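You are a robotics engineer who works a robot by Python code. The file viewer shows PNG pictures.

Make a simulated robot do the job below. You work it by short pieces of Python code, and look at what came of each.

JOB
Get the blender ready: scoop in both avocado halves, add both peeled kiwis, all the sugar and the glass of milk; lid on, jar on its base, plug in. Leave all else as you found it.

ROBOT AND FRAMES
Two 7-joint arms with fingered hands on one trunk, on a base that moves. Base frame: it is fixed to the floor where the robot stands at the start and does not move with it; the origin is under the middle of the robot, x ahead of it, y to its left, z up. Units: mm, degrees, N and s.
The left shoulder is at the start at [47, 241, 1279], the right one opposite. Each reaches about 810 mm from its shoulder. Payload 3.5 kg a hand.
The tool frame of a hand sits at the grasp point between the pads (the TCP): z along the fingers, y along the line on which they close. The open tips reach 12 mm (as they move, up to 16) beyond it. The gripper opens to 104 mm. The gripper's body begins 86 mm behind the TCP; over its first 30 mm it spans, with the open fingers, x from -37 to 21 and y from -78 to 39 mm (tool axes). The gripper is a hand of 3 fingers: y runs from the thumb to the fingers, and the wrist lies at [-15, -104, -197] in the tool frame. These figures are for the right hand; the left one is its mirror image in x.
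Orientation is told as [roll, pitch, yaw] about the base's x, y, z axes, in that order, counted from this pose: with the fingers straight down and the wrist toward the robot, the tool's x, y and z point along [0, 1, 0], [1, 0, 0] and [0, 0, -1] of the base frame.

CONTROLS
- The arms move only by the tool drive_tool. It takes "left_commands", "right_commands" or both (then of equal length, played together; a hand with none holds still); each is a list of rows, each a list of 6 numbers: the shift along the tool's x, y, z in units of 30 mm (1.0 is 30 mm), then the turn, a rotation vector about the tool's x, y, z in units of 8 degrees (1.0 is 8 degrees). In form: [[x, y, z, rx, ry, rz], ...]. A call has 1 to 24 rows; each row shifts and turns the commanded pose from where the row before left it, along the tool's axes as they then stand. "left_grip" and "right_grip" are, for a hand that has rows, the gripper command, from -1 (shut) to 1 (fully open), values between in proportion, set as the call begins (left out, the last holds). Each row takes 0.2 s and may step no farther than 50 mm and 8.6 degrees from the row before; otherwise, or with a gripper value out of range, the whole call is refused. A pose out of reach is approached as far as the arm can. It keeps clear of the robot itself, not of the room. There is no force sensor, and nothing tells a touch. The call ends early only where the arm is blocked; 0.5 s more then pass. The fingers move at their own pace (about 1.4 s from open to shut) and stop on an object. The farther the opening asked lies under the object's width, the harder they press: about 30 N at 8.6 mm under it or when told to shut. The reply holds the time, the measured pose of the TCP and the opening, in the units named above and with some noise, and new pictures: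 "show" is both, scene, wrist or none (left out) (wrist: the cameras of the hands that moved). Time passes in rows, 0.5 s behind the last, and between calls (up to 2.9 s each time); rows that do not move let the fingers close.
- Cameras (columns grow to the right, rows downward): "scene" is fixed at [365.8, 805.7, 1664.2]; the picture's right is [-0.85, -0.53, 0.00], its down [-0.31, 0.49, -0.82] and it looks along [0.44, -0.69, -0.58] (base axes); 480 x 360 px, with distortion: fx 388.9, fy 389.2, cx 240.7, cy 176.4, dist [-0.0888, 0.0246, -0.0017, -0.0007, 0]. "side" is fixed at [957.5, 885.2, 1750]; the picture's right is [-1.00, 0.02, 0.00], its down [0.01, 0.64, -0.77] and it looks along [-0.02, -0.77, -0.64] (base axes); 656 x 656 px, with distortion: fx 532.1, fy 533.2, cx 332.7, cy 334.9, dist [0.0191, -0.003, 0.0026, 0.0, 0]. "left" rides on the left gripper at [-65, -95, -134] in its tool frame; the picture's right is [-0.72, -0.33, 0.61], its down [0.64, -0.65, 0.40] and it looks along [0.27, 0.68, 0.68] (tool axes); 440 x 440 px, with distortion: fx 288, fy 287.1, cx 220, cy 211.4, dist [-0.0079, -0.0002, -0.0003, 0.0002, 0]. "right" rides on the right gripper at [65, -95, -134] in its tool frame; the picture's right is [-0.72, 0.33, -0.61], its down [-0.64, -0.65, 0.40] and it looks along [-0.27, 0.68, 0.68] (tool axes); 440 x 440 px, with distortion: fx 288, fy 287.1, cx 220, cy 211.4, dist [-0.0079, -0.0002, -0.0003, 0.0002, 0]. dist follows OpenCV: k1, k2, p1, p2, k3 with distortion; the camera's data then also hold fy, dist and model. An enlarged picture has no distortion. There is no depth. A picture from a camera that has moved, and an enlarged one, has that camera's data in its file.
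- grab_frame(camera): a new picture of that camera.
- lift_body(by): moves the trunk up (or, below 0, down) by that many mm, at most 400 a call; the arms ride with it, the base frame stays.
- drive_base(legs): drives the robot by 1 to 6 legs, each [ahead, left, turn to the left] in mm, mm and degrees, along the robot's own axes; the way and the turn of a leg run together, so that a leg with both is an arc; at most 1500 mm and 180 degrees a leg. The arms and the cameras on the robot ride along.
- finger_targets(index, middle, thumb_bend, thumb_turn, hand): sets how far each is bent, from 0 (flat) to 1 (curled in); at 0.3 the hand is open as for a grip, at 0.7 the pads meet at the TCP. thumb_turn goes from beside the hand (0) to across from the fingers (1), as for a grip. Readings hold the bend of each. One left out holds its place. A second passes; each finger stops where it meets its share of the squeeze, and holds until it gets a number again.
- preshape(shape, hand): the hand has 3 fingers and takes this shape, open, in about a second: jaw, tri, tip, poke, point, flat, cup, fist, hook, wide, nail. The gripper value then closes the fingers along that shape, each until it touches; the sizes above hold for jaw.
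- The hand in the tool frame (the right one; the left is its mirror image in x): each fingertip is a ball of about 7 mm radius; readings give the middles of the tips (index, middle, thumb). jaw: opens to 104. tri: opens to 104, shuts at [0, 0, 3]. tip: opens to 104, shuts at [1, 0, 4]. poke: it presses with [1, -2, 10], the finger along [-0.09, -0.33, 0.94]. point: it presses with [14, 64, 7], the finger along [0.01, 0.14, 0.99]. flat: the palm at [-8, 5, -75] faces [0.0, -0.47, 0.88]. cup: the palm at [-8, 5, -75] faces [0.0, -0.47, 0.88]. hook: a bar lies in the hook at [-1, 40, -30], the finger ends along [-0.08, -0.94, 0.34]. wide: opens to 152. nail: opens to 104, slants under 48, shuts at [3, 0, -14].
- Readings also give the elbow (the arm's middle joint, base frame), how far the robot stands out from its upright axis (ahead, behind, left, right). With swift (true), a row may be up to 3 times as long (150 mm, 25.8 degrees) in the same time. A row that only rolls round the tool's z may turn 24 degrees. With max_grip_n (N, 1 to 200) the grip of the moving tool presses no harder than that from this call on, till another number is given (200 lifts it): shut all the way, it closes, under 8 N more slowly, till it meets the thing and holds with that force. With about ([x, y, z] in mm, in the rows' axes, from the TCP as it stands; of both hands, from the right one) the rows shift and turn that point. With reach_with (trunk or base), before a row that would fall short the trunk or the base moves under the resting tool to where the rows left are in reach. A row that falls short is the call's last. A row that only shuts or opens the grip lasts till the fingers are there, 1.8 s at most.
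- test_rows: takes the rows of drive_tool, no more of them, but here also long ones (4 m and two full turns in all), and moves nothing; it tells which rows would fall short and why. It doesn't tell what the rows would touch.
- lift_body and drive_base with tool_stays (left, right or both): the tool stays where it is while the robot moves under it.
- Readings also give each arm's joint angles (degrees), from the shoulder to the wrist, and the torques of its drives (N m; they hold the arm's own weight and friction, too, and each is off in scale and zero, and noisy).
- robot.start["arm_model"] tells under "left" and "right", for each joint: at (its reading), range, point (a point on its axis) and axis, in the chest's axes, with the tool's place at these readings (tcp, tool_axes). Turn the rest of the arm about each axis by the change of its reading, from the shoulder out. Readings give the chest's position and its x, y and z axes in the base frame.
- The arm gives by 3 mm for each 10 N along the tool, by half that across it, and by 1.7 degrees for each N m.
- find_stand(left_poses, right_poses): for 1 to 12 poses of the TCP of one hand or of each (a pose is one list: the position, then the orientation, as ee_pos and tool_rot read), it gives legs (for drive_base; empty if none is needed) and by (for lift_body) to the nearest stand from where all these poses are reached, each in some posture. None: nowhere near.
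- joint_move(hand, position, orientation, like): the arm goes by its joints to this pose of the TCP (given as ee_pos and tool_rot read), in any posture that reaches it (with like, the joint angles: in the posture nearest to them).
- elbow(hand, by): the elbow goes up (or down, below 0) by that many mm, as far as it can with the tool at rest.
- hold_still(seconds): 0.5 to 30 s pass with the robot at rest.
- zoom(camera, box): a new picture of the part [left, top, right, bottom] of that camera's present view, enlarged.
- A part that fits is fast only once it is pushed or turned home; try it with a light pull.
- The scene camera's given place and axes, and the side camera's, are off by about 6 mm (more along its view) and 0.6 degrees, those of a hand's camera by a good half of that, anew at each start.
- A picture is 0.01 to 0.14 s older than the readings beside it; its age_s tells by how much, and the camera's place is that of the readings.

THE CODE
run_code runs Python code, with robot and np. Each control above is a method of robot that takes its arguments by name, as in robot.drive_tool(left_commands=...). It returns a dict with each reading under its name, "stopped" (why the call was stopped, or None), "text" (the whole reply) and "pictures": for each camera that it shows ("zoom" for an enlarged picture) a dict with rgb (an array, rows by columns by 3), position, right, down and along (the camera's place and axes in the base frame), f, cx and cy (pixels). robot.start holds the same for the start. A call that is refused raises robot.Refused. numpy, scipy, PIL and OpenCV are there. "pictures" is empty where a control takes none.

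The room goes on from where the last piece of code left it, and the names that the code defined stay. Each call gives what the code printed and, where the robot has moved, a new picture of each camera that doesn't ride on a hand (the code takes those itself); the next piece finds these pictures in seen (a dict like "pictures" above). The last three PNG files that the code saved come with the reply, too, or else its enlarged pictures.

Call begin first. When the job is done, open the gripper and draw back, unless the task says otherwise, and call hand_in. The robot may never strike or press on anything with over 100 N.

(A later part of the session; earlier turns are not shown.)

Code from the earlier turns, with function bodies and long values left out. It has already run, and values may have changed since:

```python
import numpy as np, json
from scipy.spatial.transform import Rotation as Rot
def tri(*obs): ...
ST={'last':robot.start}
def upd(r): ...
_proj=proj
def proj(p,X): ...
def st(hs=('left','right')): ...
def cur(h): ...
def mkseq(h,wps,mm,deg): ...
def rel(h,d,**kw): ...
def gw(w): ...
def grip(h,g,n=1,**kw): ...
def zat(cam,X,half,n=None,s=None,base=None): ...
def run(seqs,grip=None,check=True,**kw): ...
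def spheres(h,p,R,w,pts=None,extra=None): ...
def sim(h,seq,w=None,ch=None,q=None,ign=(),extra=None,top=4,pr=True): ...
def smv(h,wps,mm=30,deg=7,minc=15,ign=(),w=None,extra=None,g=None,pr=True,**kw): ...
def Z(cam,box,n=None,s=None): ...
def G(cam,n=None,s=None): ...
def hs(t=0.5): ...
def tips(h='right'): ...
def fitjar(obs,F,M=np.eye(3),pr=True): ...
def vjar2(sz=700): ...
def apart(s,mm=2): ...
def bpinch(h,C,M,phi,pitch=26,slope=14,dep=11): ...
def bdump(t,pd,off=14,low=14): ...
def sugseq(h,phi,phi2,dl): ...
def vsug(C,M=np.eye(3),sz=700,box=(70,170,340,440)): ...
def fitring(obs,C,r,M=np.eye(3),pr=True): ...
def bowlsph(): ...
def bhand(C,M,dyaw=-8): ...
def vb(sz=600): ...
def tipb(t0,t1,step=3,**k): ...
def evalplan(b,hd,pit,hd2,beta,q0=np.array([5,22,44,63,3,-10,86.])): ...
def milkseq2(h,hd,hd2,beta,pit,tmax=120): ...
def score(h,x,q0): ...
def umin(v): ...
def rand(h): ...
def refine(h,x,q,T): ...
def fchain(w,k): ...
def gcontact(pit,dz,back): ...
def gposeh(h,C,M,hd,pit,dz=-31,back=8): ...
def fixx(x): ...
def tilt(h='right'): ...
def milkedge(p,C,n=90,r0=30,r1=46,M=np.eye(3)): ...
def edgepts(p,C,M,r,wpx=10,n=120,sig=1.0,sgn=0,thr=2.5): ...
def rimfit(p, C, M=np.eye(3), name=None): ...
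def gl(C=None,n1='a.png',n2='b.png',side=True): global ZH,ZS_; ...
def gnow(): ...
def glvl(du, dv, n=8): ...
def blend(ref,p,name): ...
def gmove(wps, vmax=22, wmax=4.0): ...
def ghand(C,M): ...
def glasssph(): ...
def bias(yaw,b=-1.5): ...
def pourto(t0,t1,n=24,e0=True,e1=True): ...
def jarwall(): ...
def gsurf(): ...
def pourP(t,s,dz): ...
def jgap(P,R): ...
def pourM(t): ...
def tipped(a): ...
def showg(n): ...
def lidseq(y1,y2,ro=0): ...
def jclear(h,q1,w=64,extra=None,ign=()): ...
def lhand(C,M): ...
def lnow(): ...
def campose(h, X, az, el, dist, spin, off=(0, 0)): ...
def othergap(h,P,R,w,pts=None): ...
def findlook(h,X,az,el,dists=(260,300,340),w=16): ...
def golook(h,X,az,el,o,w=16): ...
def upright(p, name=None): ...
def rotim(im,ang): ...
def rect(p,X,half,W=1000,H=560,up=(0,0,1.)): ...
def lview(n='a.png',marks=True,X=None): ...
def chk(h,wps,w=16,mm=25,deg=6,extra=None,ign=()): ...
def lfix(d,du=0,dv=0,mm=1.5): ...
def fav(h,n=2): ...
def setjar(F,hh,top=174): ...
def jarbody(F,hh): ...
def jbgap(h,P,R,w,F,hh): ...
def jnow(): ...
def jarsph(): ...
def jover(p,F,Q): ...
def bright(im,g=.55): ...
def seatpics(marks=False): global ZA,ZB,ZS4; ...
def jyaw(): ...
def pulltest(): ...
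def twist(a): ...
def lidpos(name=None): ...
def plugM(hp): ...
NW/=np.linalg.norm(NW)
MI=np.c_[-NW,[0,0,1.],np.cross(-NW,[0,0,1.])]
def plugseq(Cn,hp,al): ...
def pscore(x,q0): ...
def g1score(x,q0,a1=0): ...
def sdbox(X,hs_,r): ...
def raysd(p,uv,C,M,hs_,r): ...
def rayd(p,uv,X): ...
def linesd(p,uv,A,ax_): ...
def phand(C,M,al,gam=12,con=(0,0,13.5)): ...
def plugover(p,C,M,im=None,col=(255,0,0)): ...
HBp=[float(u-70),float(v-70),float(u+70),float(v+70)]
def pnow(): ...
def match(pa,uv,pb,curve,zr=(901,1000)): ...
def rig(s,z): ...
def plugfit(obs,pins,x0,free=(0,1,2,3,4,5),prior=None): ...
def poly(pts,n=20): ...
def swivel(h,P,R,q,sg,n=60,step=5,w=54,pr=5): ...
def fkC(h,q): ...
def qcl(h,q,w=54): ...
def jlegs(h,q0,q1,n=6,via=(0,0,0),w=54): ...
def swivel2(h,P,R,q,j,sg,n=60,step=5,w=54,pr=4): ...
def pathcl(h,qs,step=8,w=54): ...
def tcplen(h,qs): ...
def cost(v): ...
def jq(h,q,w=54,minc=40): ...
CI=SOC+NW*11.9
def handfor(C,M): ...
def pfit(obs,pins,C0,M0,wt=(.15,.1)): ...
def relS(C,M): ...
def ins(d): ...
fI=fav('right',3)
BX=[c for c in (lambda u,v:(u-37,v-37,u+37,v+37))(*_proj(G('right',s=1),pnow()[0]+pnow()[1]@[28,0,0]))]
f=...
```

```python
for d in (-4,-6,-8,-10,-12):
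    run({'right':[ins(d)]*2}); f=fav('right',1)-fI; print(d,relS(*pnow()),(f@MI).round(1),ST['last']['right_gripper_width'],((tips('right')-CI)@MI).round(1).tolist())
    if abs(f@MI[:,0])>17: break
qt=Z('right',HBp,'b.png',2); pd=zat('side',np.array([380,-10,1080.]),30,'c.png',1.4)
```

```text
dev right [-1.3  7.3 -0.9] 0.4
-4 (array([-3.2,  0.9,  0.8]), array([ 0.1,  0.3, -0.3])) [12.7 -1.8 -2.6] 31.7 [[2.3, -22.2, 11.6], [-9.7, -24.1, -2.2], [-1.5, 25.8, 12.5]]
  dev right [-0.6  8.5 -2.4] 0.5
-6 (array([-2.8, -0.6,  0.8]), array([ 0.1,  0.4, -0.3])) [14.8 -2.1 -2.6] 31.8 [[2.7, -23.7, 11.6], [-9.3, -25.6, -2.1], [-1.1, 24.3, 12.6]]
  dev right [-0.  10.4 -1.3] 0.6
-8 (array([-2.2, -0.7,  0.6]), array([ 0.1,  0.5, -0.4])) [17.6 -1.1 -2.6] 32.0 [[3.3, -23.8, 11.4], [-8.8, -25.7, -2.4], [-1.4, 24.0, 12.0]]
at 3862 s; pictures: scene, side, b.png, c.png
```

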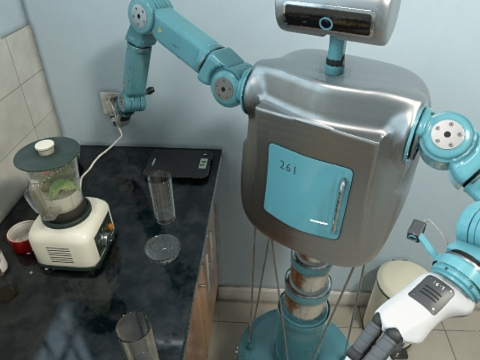

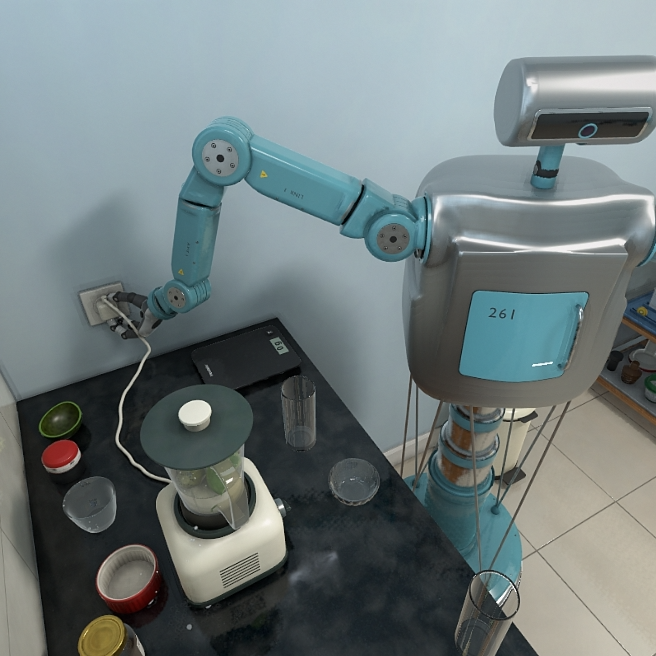

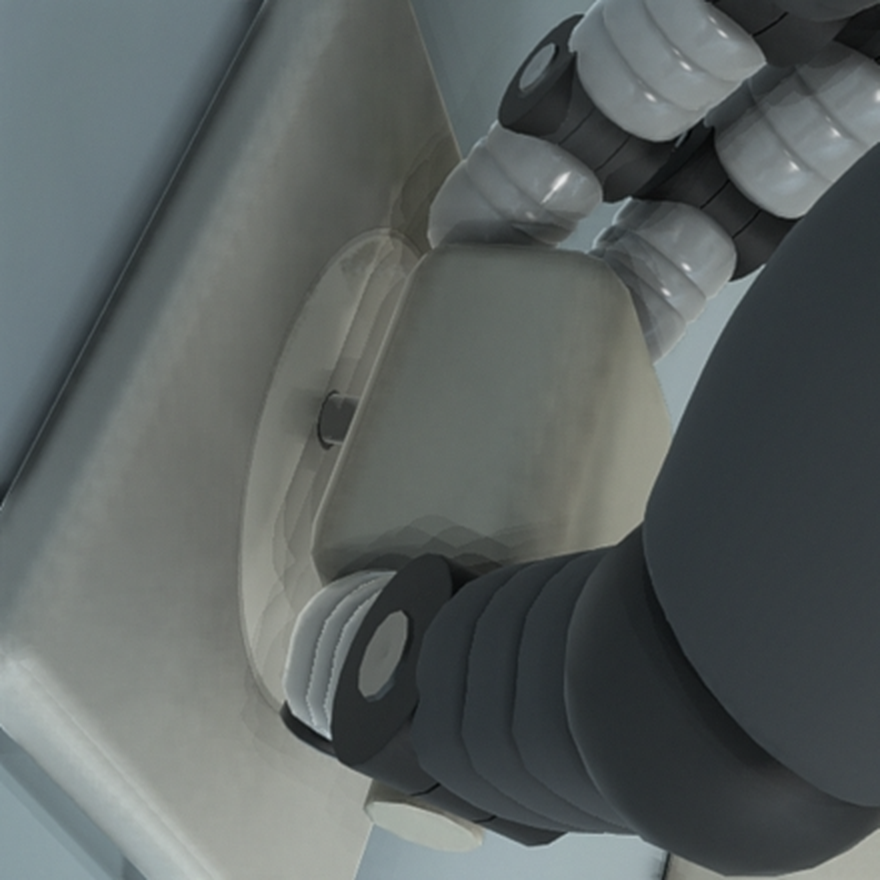

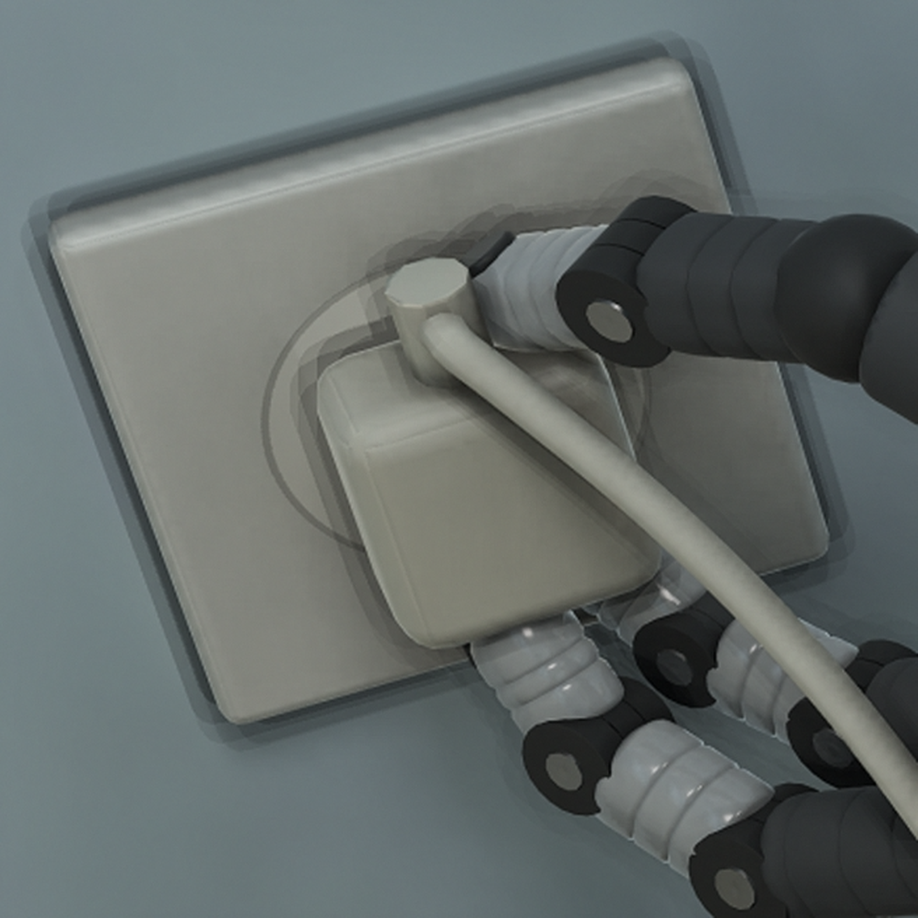

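```python
for d in (-4,0,2.5,3.5):
    run({'right':[ins(d)]*2}); f=fav('right',1)-fI; print(d,relS(*pnow()),(f@MI).round(1))
qt=Z('right',HBp,'a.png',2)
grip('right',gw(50),5); hs(.5)
P_,R_=cur('right'); run({'right':[(P_-R_[:,2]*d,R_) for d in (3,8,15,25,35,45)]}); hs(.8); st(['right'])
qt=zat('right',CI,70,'b.png',2); pd=zat('side',np.array([380,30,1080.]),50,'c.png',1.4)
```

```text
dev right [-0.2  6.7 -1.3] 0.5
-4 (array([-3.1, -0.6,  1.1]), array([ 0.1,  0.5, -0.3])) [11.3 -1.4 -1.5]
  dev right [-1.9  2.9 -1.1] 0.3
0 (array([-3.3, -0.4,  0.9]), array([ 0. ,  0.1, -0.3])) [ 5.8 -0.9 -2. ]
2.5 (array([-3.3, -0.5,  0.9]), array([ 0. ,  0. , -0.2])) [ 2.  -0.8  0. ]
3.5 (array([-3.1, -1.4, -0.4]), array([-0. , -0. , -0.2])) [-1.7 -1.2 -0.4]
t 3875.6 base [-290.4  457.5   56.1] chest [-280.8  475.6 1307.7] trunk [-401.0, 353.0]
right [ 340.8   35.  1075.4] rpy [-117.    83.5    9.4] w 50.7 jaw q [  8.6 121.9 -85.8 115.2  25.  -52.9  -6.1] elb [ 152.1  198.5 1439. ]
at 3876 s; pictures: scene, side, a.png, b.png, c.png
```

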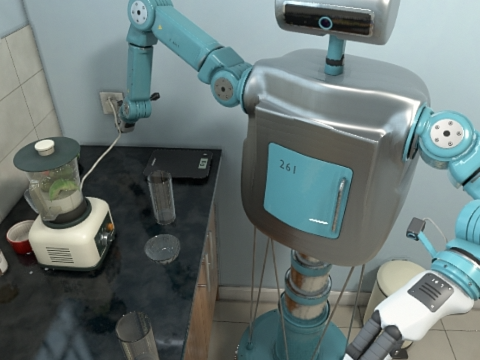

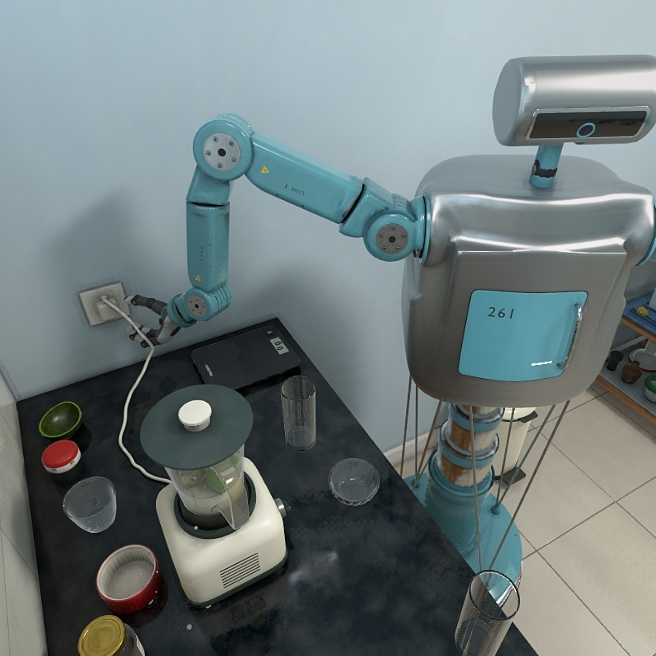

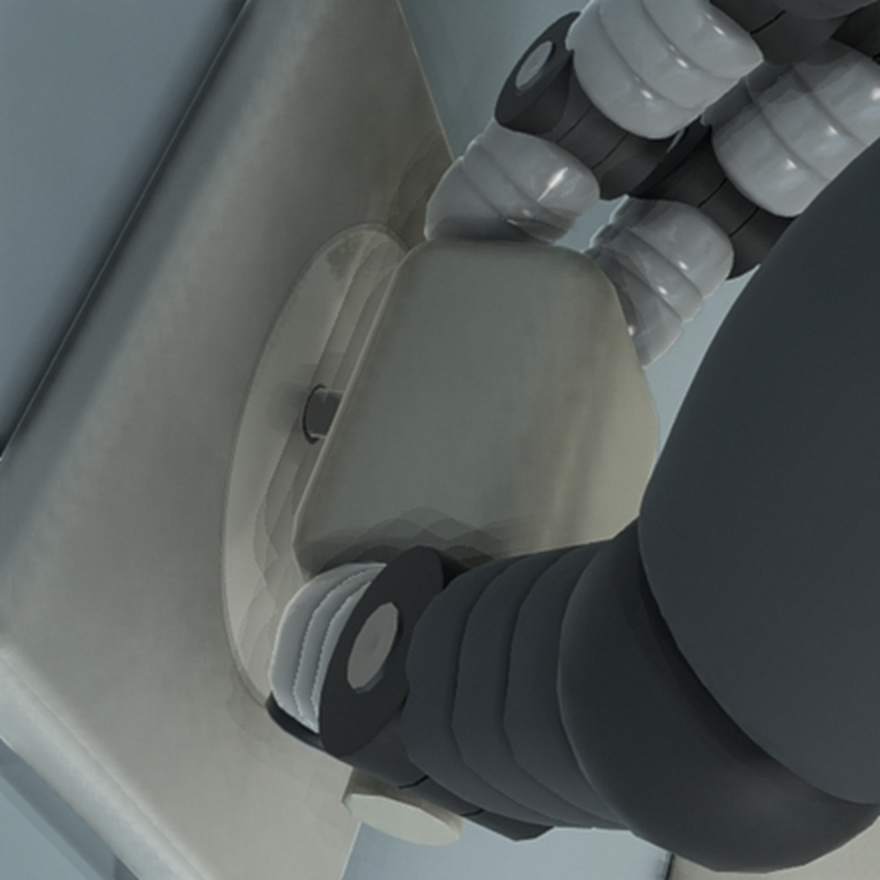

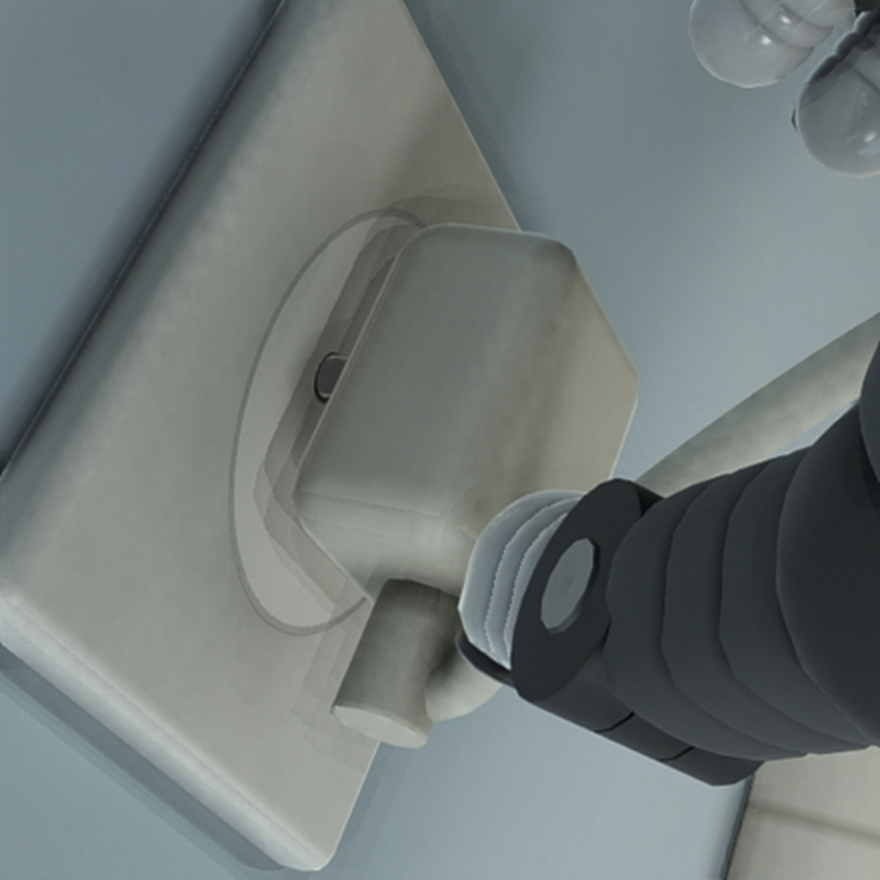

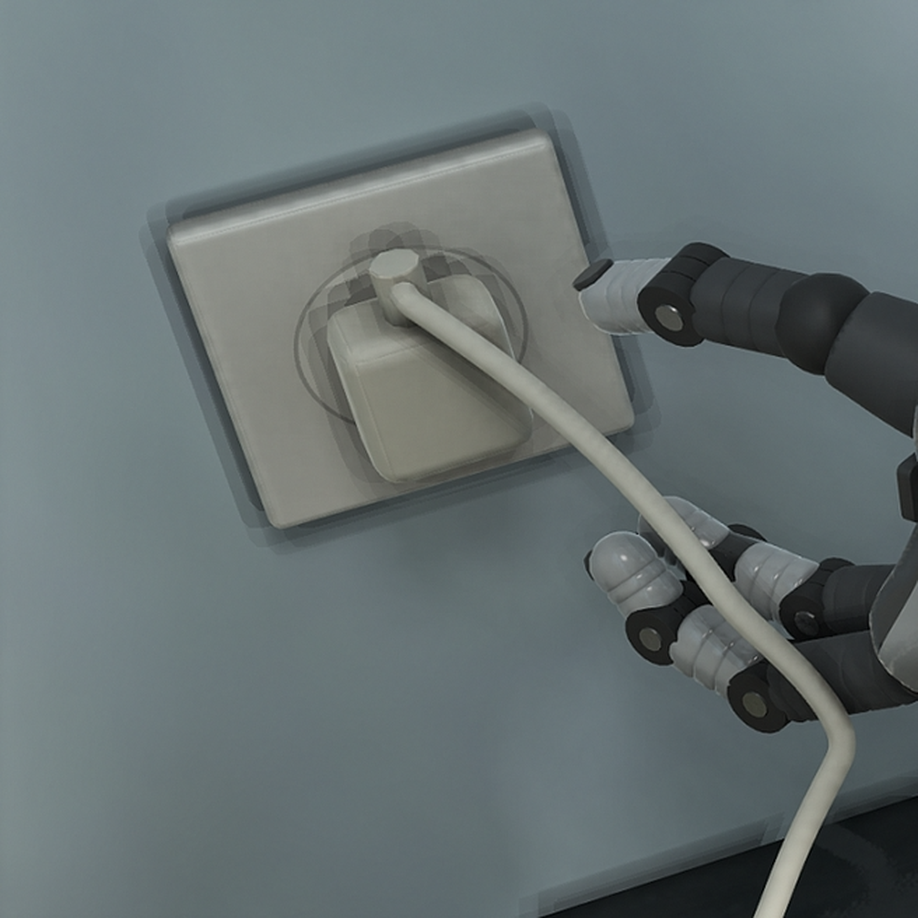

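```python
qq=G('right','a.png',2); ps=zat('scene',np.array([370,60,1050.]),32,'b.png',2)
PD=poly([(405,292),(500,365),(600,450),(700,560),(800,670),(843,735),(830,780),(770,915)],30)
for uv in [(490,690),(660,488),(760,405),(875,335)]:
    c=[(sum(tri((qt,*uv),(pd,*w))[1]),i) for i,w in enumerate(PD)]; e,i=min(c); X=tri((qt,*uv),(pd,*PD[i]))[0]; print(uv,PD[i].round(),e,((X-CI)@MI).round(1))
print(((tips('right')-CI)@MI).round(1))
```

```text
(490, 690) [430. 311.] 0.2 [-19.7  27.2   4.6]
(660, 488) [537. 396.] 0.0 [-36.    8.8  19.9]
(760, 405) [583. 436.] 0.4 [-45.6   1.3  26.4]
(875, 335) [627. 479.] 0.2 [-56.6  -5.5  31.9]
[[-34.7 -37.2  38.9]
 [-45.9 -36.4  25.8]
 [-37.8  28.1  42.3]]
at 3880 s; pictures: a.png, b.png
```

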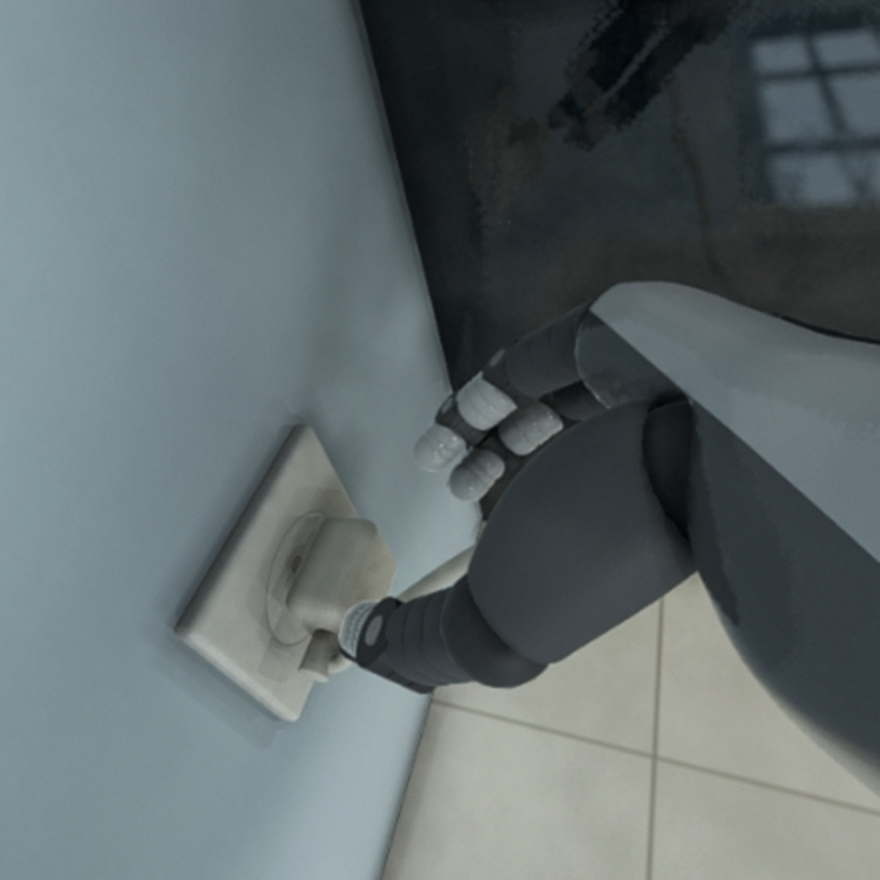

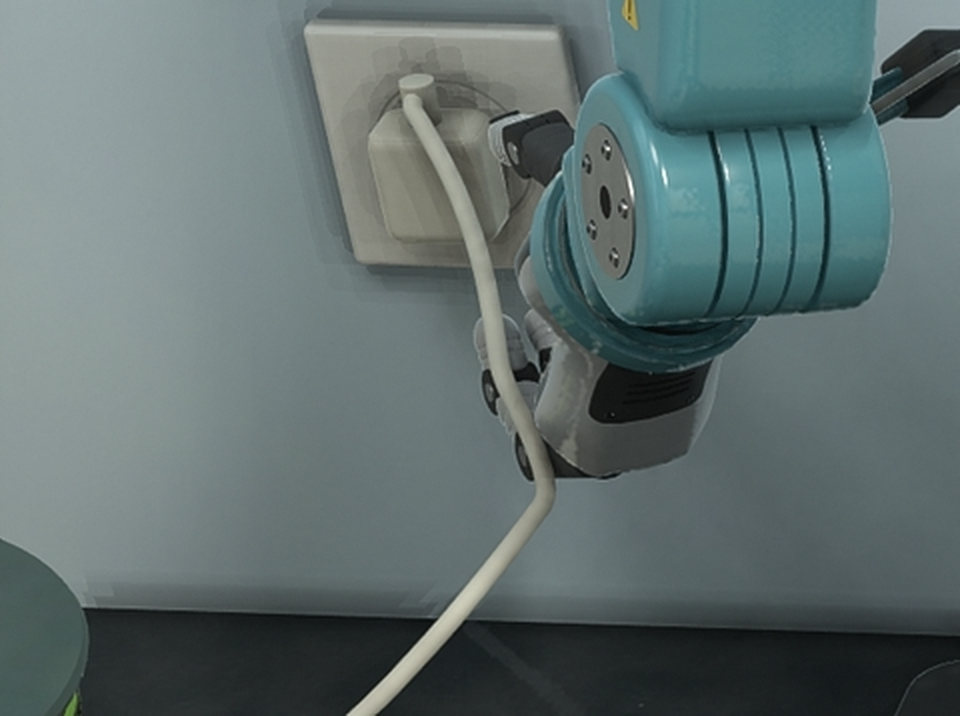

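```python
rel('right',MI[:,2]*40+MI[:,0]*4,mm=8); hs(.5)
pd=zat('side',np.array([360,30,1080.]),55,'a.png',1.2)
def pushpose(X,al=70,gam=0):
    a=np.radians(al); z=np.array([np.sin(a),0,-np.cos(a)]); y=np.array([0,-1.,0]); Rp=Rot.from_rotvec(np.radians([gam,0,0])).as_matrix()@np.c_[np.cross(y,z),y,z]
    return CI+MI@(np.array(X,float)-Rp@[6,7,4]),MI@Rp
for al in (60,70,80):
    print(al,chk('right',[pushpose((-30,-12,70),al),pushpose((-28,-12,2),al),pushpose((-19,-2,2),al)],w=2))
```

```text
60 (0, 23, 371, (25, 'side'), [1, 120, -74, 98, 56, -46, -32])
70 (0, 24, 371, (25, 'side'), [2, 116, -69, 90, 69, -54, -40])
80 (0, 24, 371, (25, 'side'), [3, 111, -64, 80, 78, -63, -46])
at 3885 s; pictures: scene, side, a.png
```

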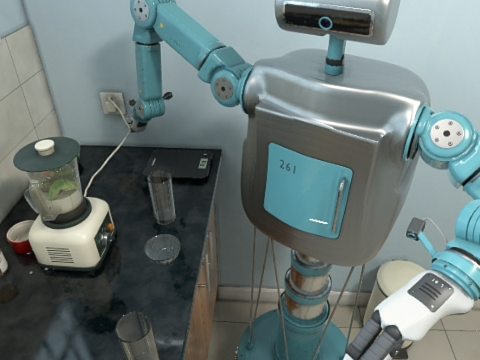

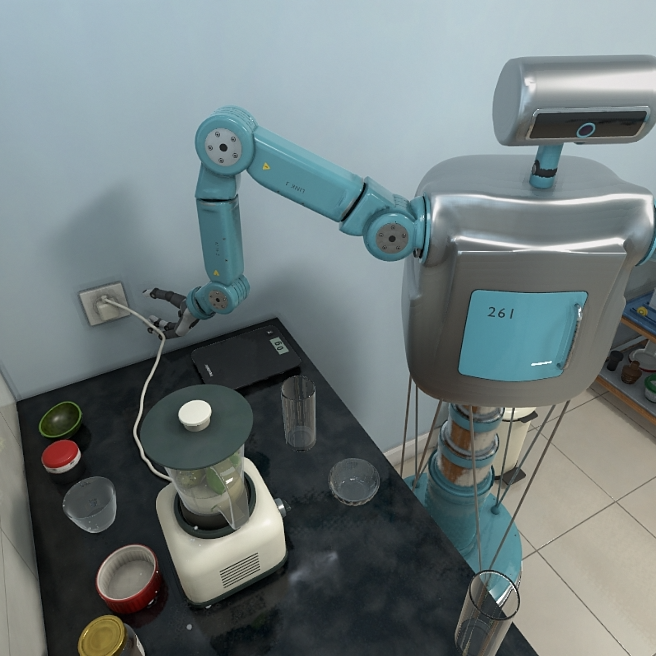

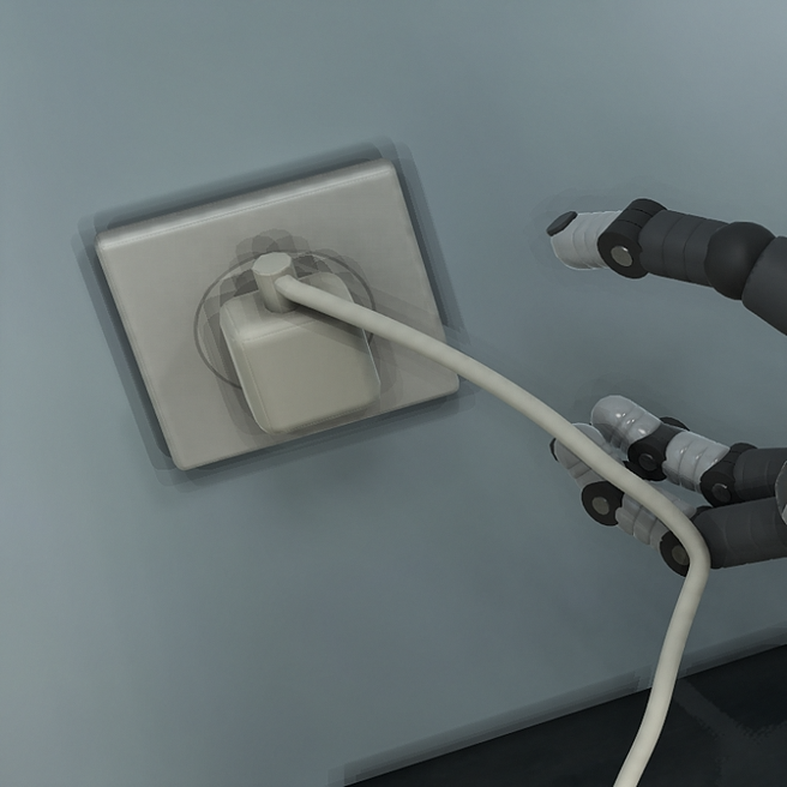

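```python
rel('right',MI[:,2]*35,mm=8); hs(.8)
pd=zat('side',np.array([340,40,1080.]),65,'a.png',1.2); qq=G('right','b.png',2); ps=zat('scene',np.array([340,60,1050.]),36,'c.png',2)
```

```text
at 3892 s; pictures: scene, side, a.png, b.png, c.png
```

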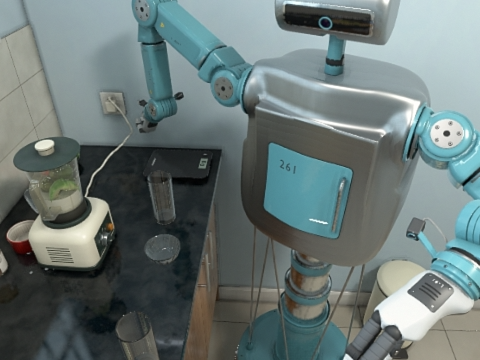

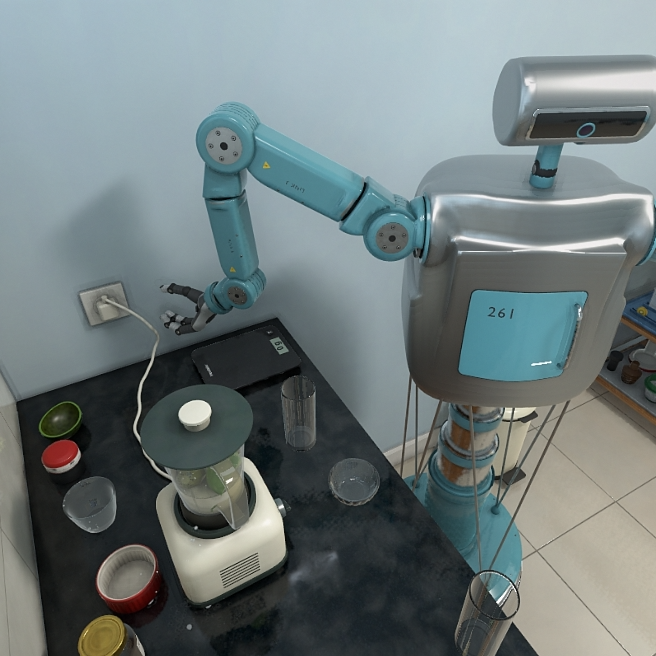

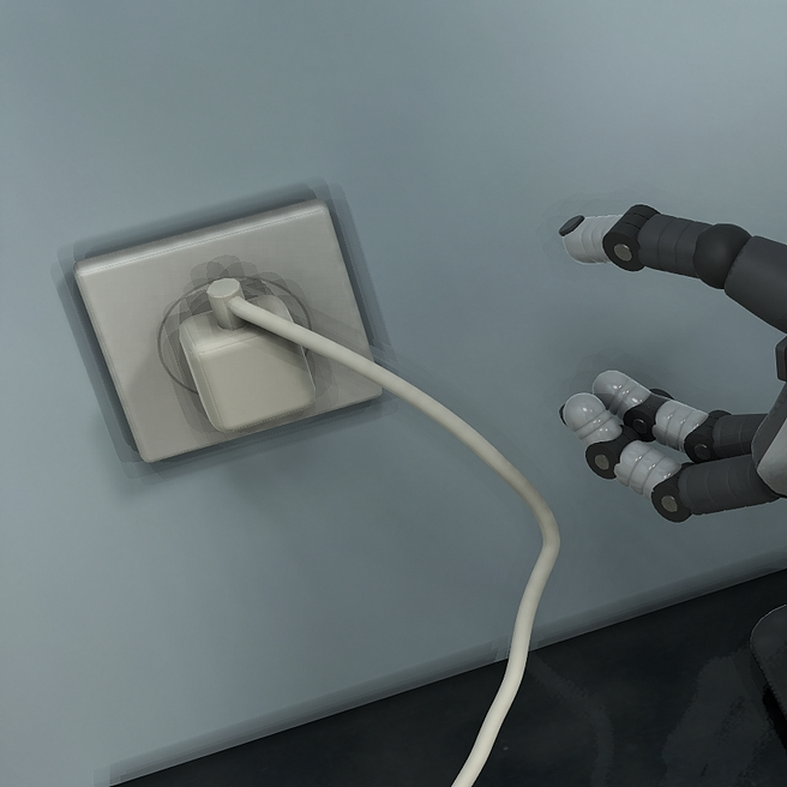

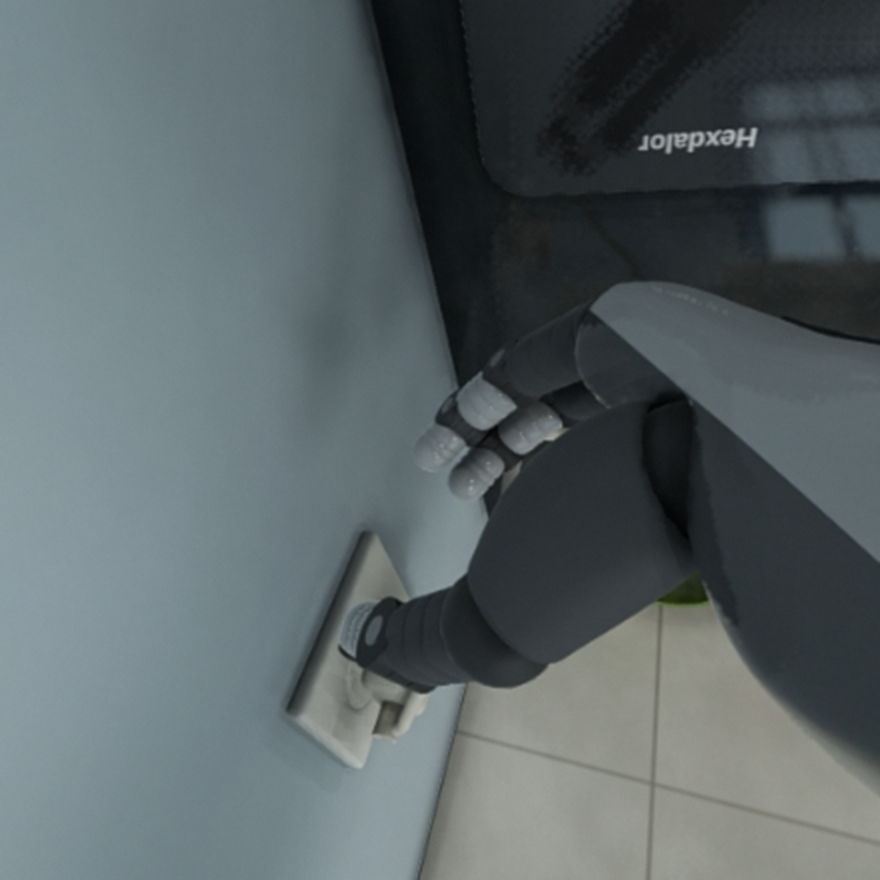

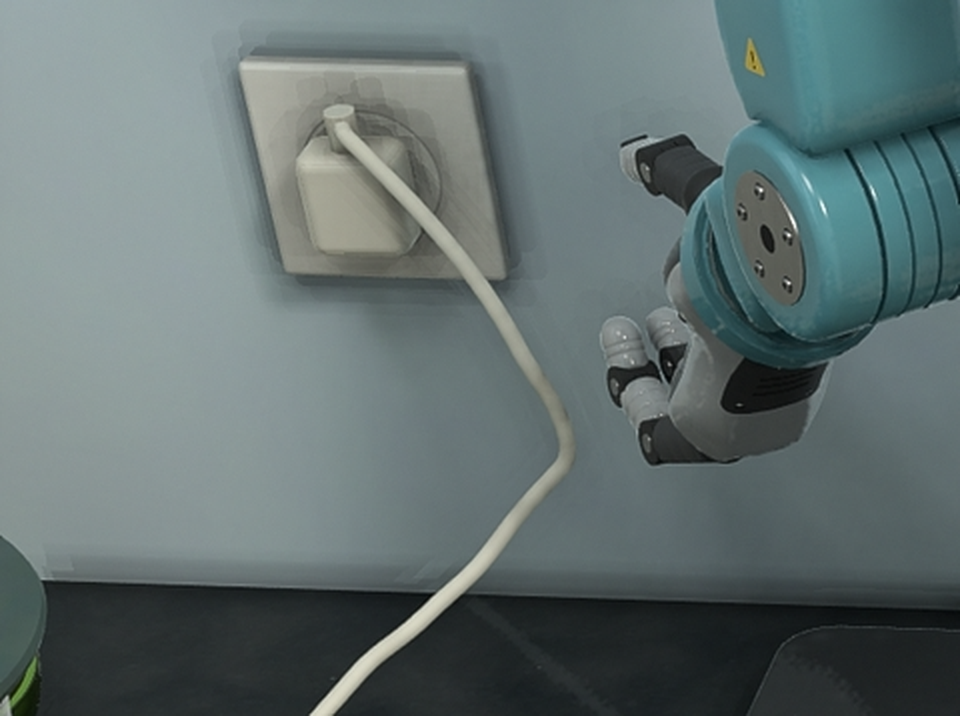

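```python
grip('right',-1,1,max_grip_n=30); hs(.5); print(ST['last']['right_fingertips'])
BT=CI+MI@[-3.2,41,0]; du=np.array(proj(ps,BT))-[340,111]; print(du,np.array(proj(pd,BT))-[224,287])
PS=poly([(342,128),(380,172),(430,225),(480,285),(520,350),(555,405),(567,440),(560,470),(520,510),(480,565),(420,620),(370,660),(320,712)],30)+du
cord=[]
for uv in [(240,305),(300,335),(380,375),(450,420),(510,475),(548,525),(540,580),(522,630),(515,675),(490,730),(462,785)]:
    c=[(sum(tri((pd,*uv),(ps,*w))[1]),i) for i,w in enumerate(PS)]; e,i=min(c); X=tri((pd,*uv),(ps,*PS[i]))[0]; print(uv,e,((X-CI)@MI).round()); cord.append(X)
CORD=poly(cord,6)
def cordgap(P_,R_,w=2):
    S=spheres('right',P_,R_,w); d=np.linalg.norm(S[:,None,:3]-CORD[None],axis=2)-S[:,3:4]-3; return round(d.min()),int(np.unravel_index(d.argmin(),d.shape)[0])
for al in (75,85,95):
  for gam in (0,-15,-25):
    pp=pushpose((-19,-2,0),al,gam); print(al,gam,cordgap(*pp),chk('right',[pushpose((-40,50,110),al,gam),pushpose((-40,70,0),al,gam),pp],w=2))
```

```text
[[7.1, 1.8, 3.5], [-9.5, 1.5, 3.6], [-0.9, -1.2, 0.6]]
[ 51.2 -15.9] [-11.  -22.1]
(240, 305) 0.0 [ 5. 18.  4.]
(300, 335) 0.2 [-3.  5. 20.]
(380, 375) 0.0 [-16. -11.  40.]
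(450, 420) 0.2 [-31. -28.  57.]
(510, 475) 0.2 [-34. -56.  72.]
(548, 525) 0.2 [-53. -68.  78.]
(540, 580) 0.2 [-71. -77.  69.]
(522, 630) 0.0 [-79. -90.  58.]
(515, 675) 0.4 [-94. -96.  50.]
(490, 730) 0.2 [-106. -106.   36.]
(462, 785) 0.2 [-119. -115.   21.]
75 0 (16, 9) (0, 13, 371, (25, 'side'), [-6, 115, -63, 84, 78, -54, -43])
75 -15 (16, 9) (0, 13, 371, (25, 'side'), [-15, 113, -56, 75, 94, -58, -67])
75 -25 (16, 9) (0, 13, 371, (25, 'side'), [-21, 110, -49, 67, 101, -65, -82])
85 0 (16, 9) (0, 16, 371, (25, 'side'), [-6, 109, -57, 73, 84, -65, -48])
85 -15 (16, 9) (0, 16, 371, (25, 'side'), [-17, 104, -44, 61, 92, -73, -69])
85 -25 (16, 9) (0, 16, 371, (25, 'side'), [-32, 99, -24, 51, 90, -82, -82])
95 0 (16, 32) (0, 16, 371, (23, 'side'), [-8, 101, -46, 58, 85, -76, -54])
95 -15 (16, 9) (0, 3, 371, (23, 'side'), [-63, 99, 6, 40, 92, -84, -74])
95 -25 (16, 9) (33, 3, 371, (23, 'side'), [-63, 98, 8, 38, 90, -89, -81])
at 3898 s; pictures: scene, side
```

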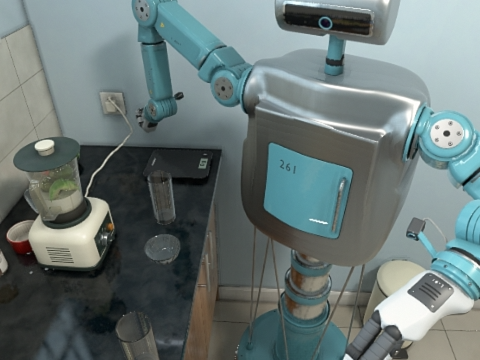

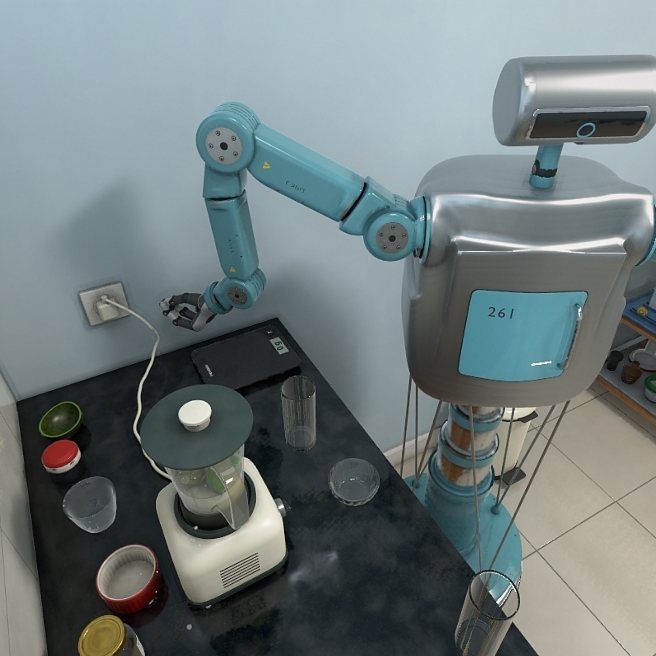

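```python
BT=CI+MI@[-3.2,32,0]; du2=np.array(proj(ps,BT))-[340,111]; print(du2,np.array(proj(pd,BT))-[224,287])
PS=PS-du+du2; cord=[]
for uv in [(240,305),(300,335),(380,375),(450,420),(510,475),(548,525),(540,580),(522,630),(515,675),(490,730),(462,785)]:
    c=[(sum(tri((pd,*uv),(ps,*w))[1]),i) for i,w in enumerate(PS)]; e,i=min(c); X=tri((pd,*uv),(ps,*PS[i]))[0]; cord.append(X)
print(((np.array(cord)-CI)@MI).round().tolist()); CORD=poly(cord,6)
def pushpose(X,al=87,gam=0):
    a=np.radians(al); z=np.array([np.sin(a),0,-np.cos(a)]); y=np.array([0,-1.,0]); Rp=Rot.from_rotvec(np.radians([gam,0,0])).as_matrix()@np.c_[np.cross(y,z),y,z]
    return CI+MI@(np.array(X,float)-Rp@[-1.2,1.6,3.6]),MI@Rp
W=[pushpose((-55,45,110),55),pushpose((-60,55,40),75),pushpose((-55,40,-8)),pushpose((-42,-1,-3))]
sq=mkseq('right',W,12,5); print([cordgap(*s)[0] for s in sq],cordgap(*pushpose((-19,-1,0))))
print(chk('right',W,w=2)); sim('right',sq,w=2)
```

```text
[56.  8.] [-3.8 -0.3]
[[-12.0, 28.0, 4.0], [-22.0, 17.0, 19.0], [-32.0, -1.0, 39.0], [-40.0, -22.0, 57.0], [-44.0, -49.0, 71.0], [-46.0, -73.0, 79.0], [-57.0, -88.0, 70.0], [-67.0, -99.0, 59.0], [-80.0, -107.0, 51.0], [-92.0, -118.0, 37.0], [-105.0, -127.0, 22.0]]
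[41, 46, 52, 59, 66, 60, 54, 49, 46, 44, 42, 38, 33, 30, 29, 30, 25, 21, 20, 19] (5, 31)
(0, 11, 371, (42, 'side'), [-19, 111, -48, 73, 90, -65, -46])
right ikerr 0.3 q [-17.1 110.3 -48.   73.1  89.2 -65.5 -46. ] elb [ 197.3  235.6 1379.2] [('side', (39, 0, 9)), ('scale', (109, 0, 10)), ('shell2', (127, 19, 11)), ('counter', (131, 19, 13))]
at 3898 s; pictures: none, as the robot has not moved
```

```python
smv('right',W,mm=12,deg=5,minc=25); hs(.8); st(['right']); print(((tips('right')-CI)@MI).round(1))
pd=zat('side',np.array([375,20,1080.]),45,'a.png',1.3); qq=zat('right',CI+NW*15,70,'b.png',2)
```

```text
right ikerr 0.3 q [-17.1 110.3 -48.   73.1  89.2 -65.5 -46. ] elb [ 197.3  235.6 1379.2] [('side', (39, 0, 9)), ('scale', (109, 0, 10)), ('shell2', (128, 19, 10)), ('counter', (132, 19, 12))]
t 3905.7 base [-290.4  457.5   56.1] chest [-280.7  475.7 1307.7] trunk [-401.0, 353.0]
right [ 381.1   36.9 1081.6] rpy [ 57.5  89.8 146.8] w 0.0 jaw q [-15.4 109.9 -48.6  73.2  88.4 -66.3 -46.2] elb [ 197.5  235.2 1380.3]
[[-42.4   0.6   5.8]
 [-44.2   1.8 -13.7]
 [-46.4  -0.1  -3.7]]
at 3906 s; pictures: scene, side, a.png, b.png
```

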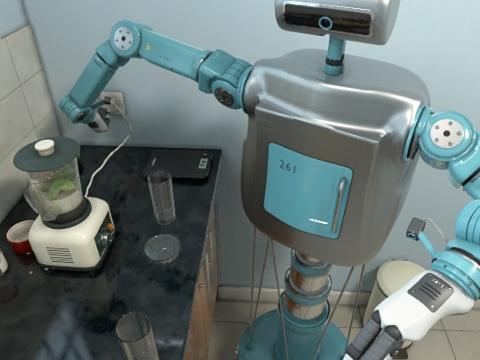

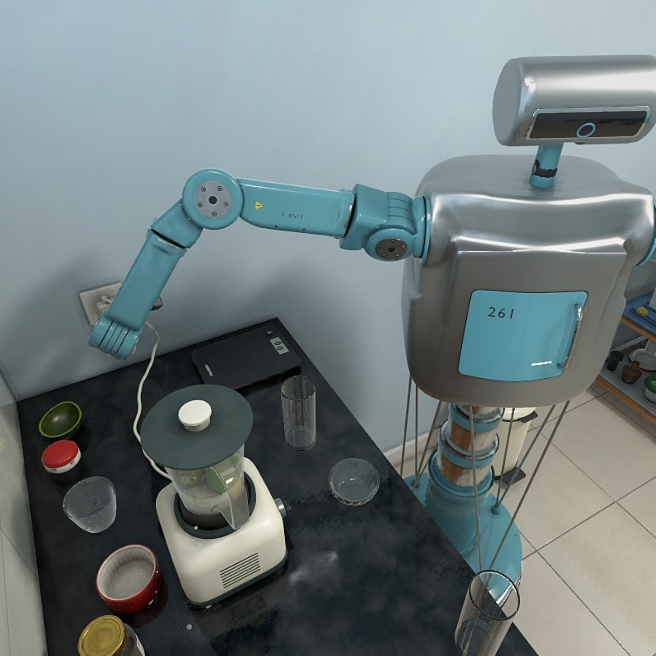

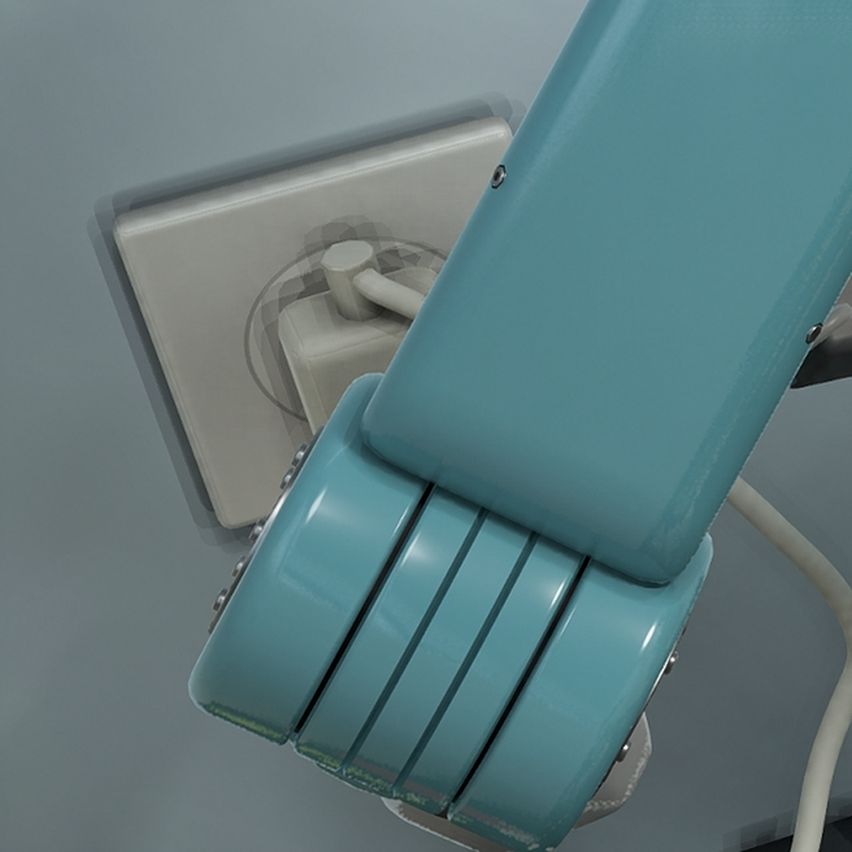

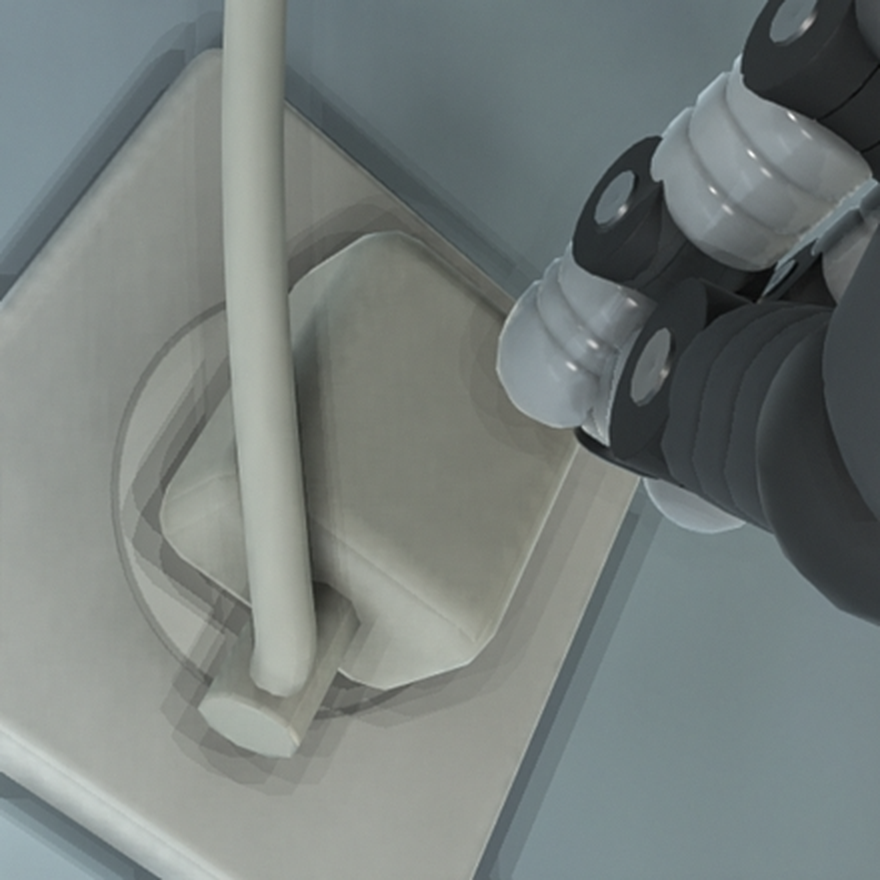

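```python
rel('right',NW*12,mm=6)
r=upd(robot.preshape(shape='poke',hand='right')); print(r['text'][-700:]); hs(.8)
print(ST['last']['right_fingertips'],ST['last']['right_bend'],((tips('right')-CI)@MI).round(1))
qq=G('right','a.png',2)
```

```text
.7, 0.0]
left_elbow: [100.2, 208.3, 1214.2]
right_ee_pos: [1386.7, 22.7, 1080.8]
right_tool_rot: [57.7, 89.8, 178.3]
right_gripper_width: 0.0
right_shape: poke
right_bend: [0.67, 0.9, 1.0, 0.93]
right_fingertips: [[2.7, 5.7, 5.1], [-9.2, -2.7, -41.9], [11.7, 1.8, -38.2]]
right_joint angles: [-16.0, 109.9, -46.1, 73.9, 87.6, -68.3, -45.2]
right_joint torques: [2.89, 12.88, 2.26, -5.04, -0.62, -0.66, -0.07]
right_elbow: [1132.9, 87.9, 1376.2]
trunk travel left (down, up): [-401.0, 353.0]
robot x, y, heading: [599.2, 22.0, 87.4]
stands out: [552.0, 240.0, 581.0, 801.0]
chest position: [598.0, 42.6, 1307.7]
chest axes: [[0.0461, 0.9971, -0.0607], [-0.9989, 0.0462, 0.0], [0.0028, 0.0606, 0.9982]]
[[2.0, 0.5, 3.0], [-9.0, -4.6, -46.6], [6.2, -3.3, -41.1]] [0.71, 0.93, 1.0, 1.0] [[ -55.     0.6    1.3]
 [-105.     5.7   -7.3]
 [ -98.8    4.5    7.7]]
at 3912 s; pictures: scene, side, a.png
```

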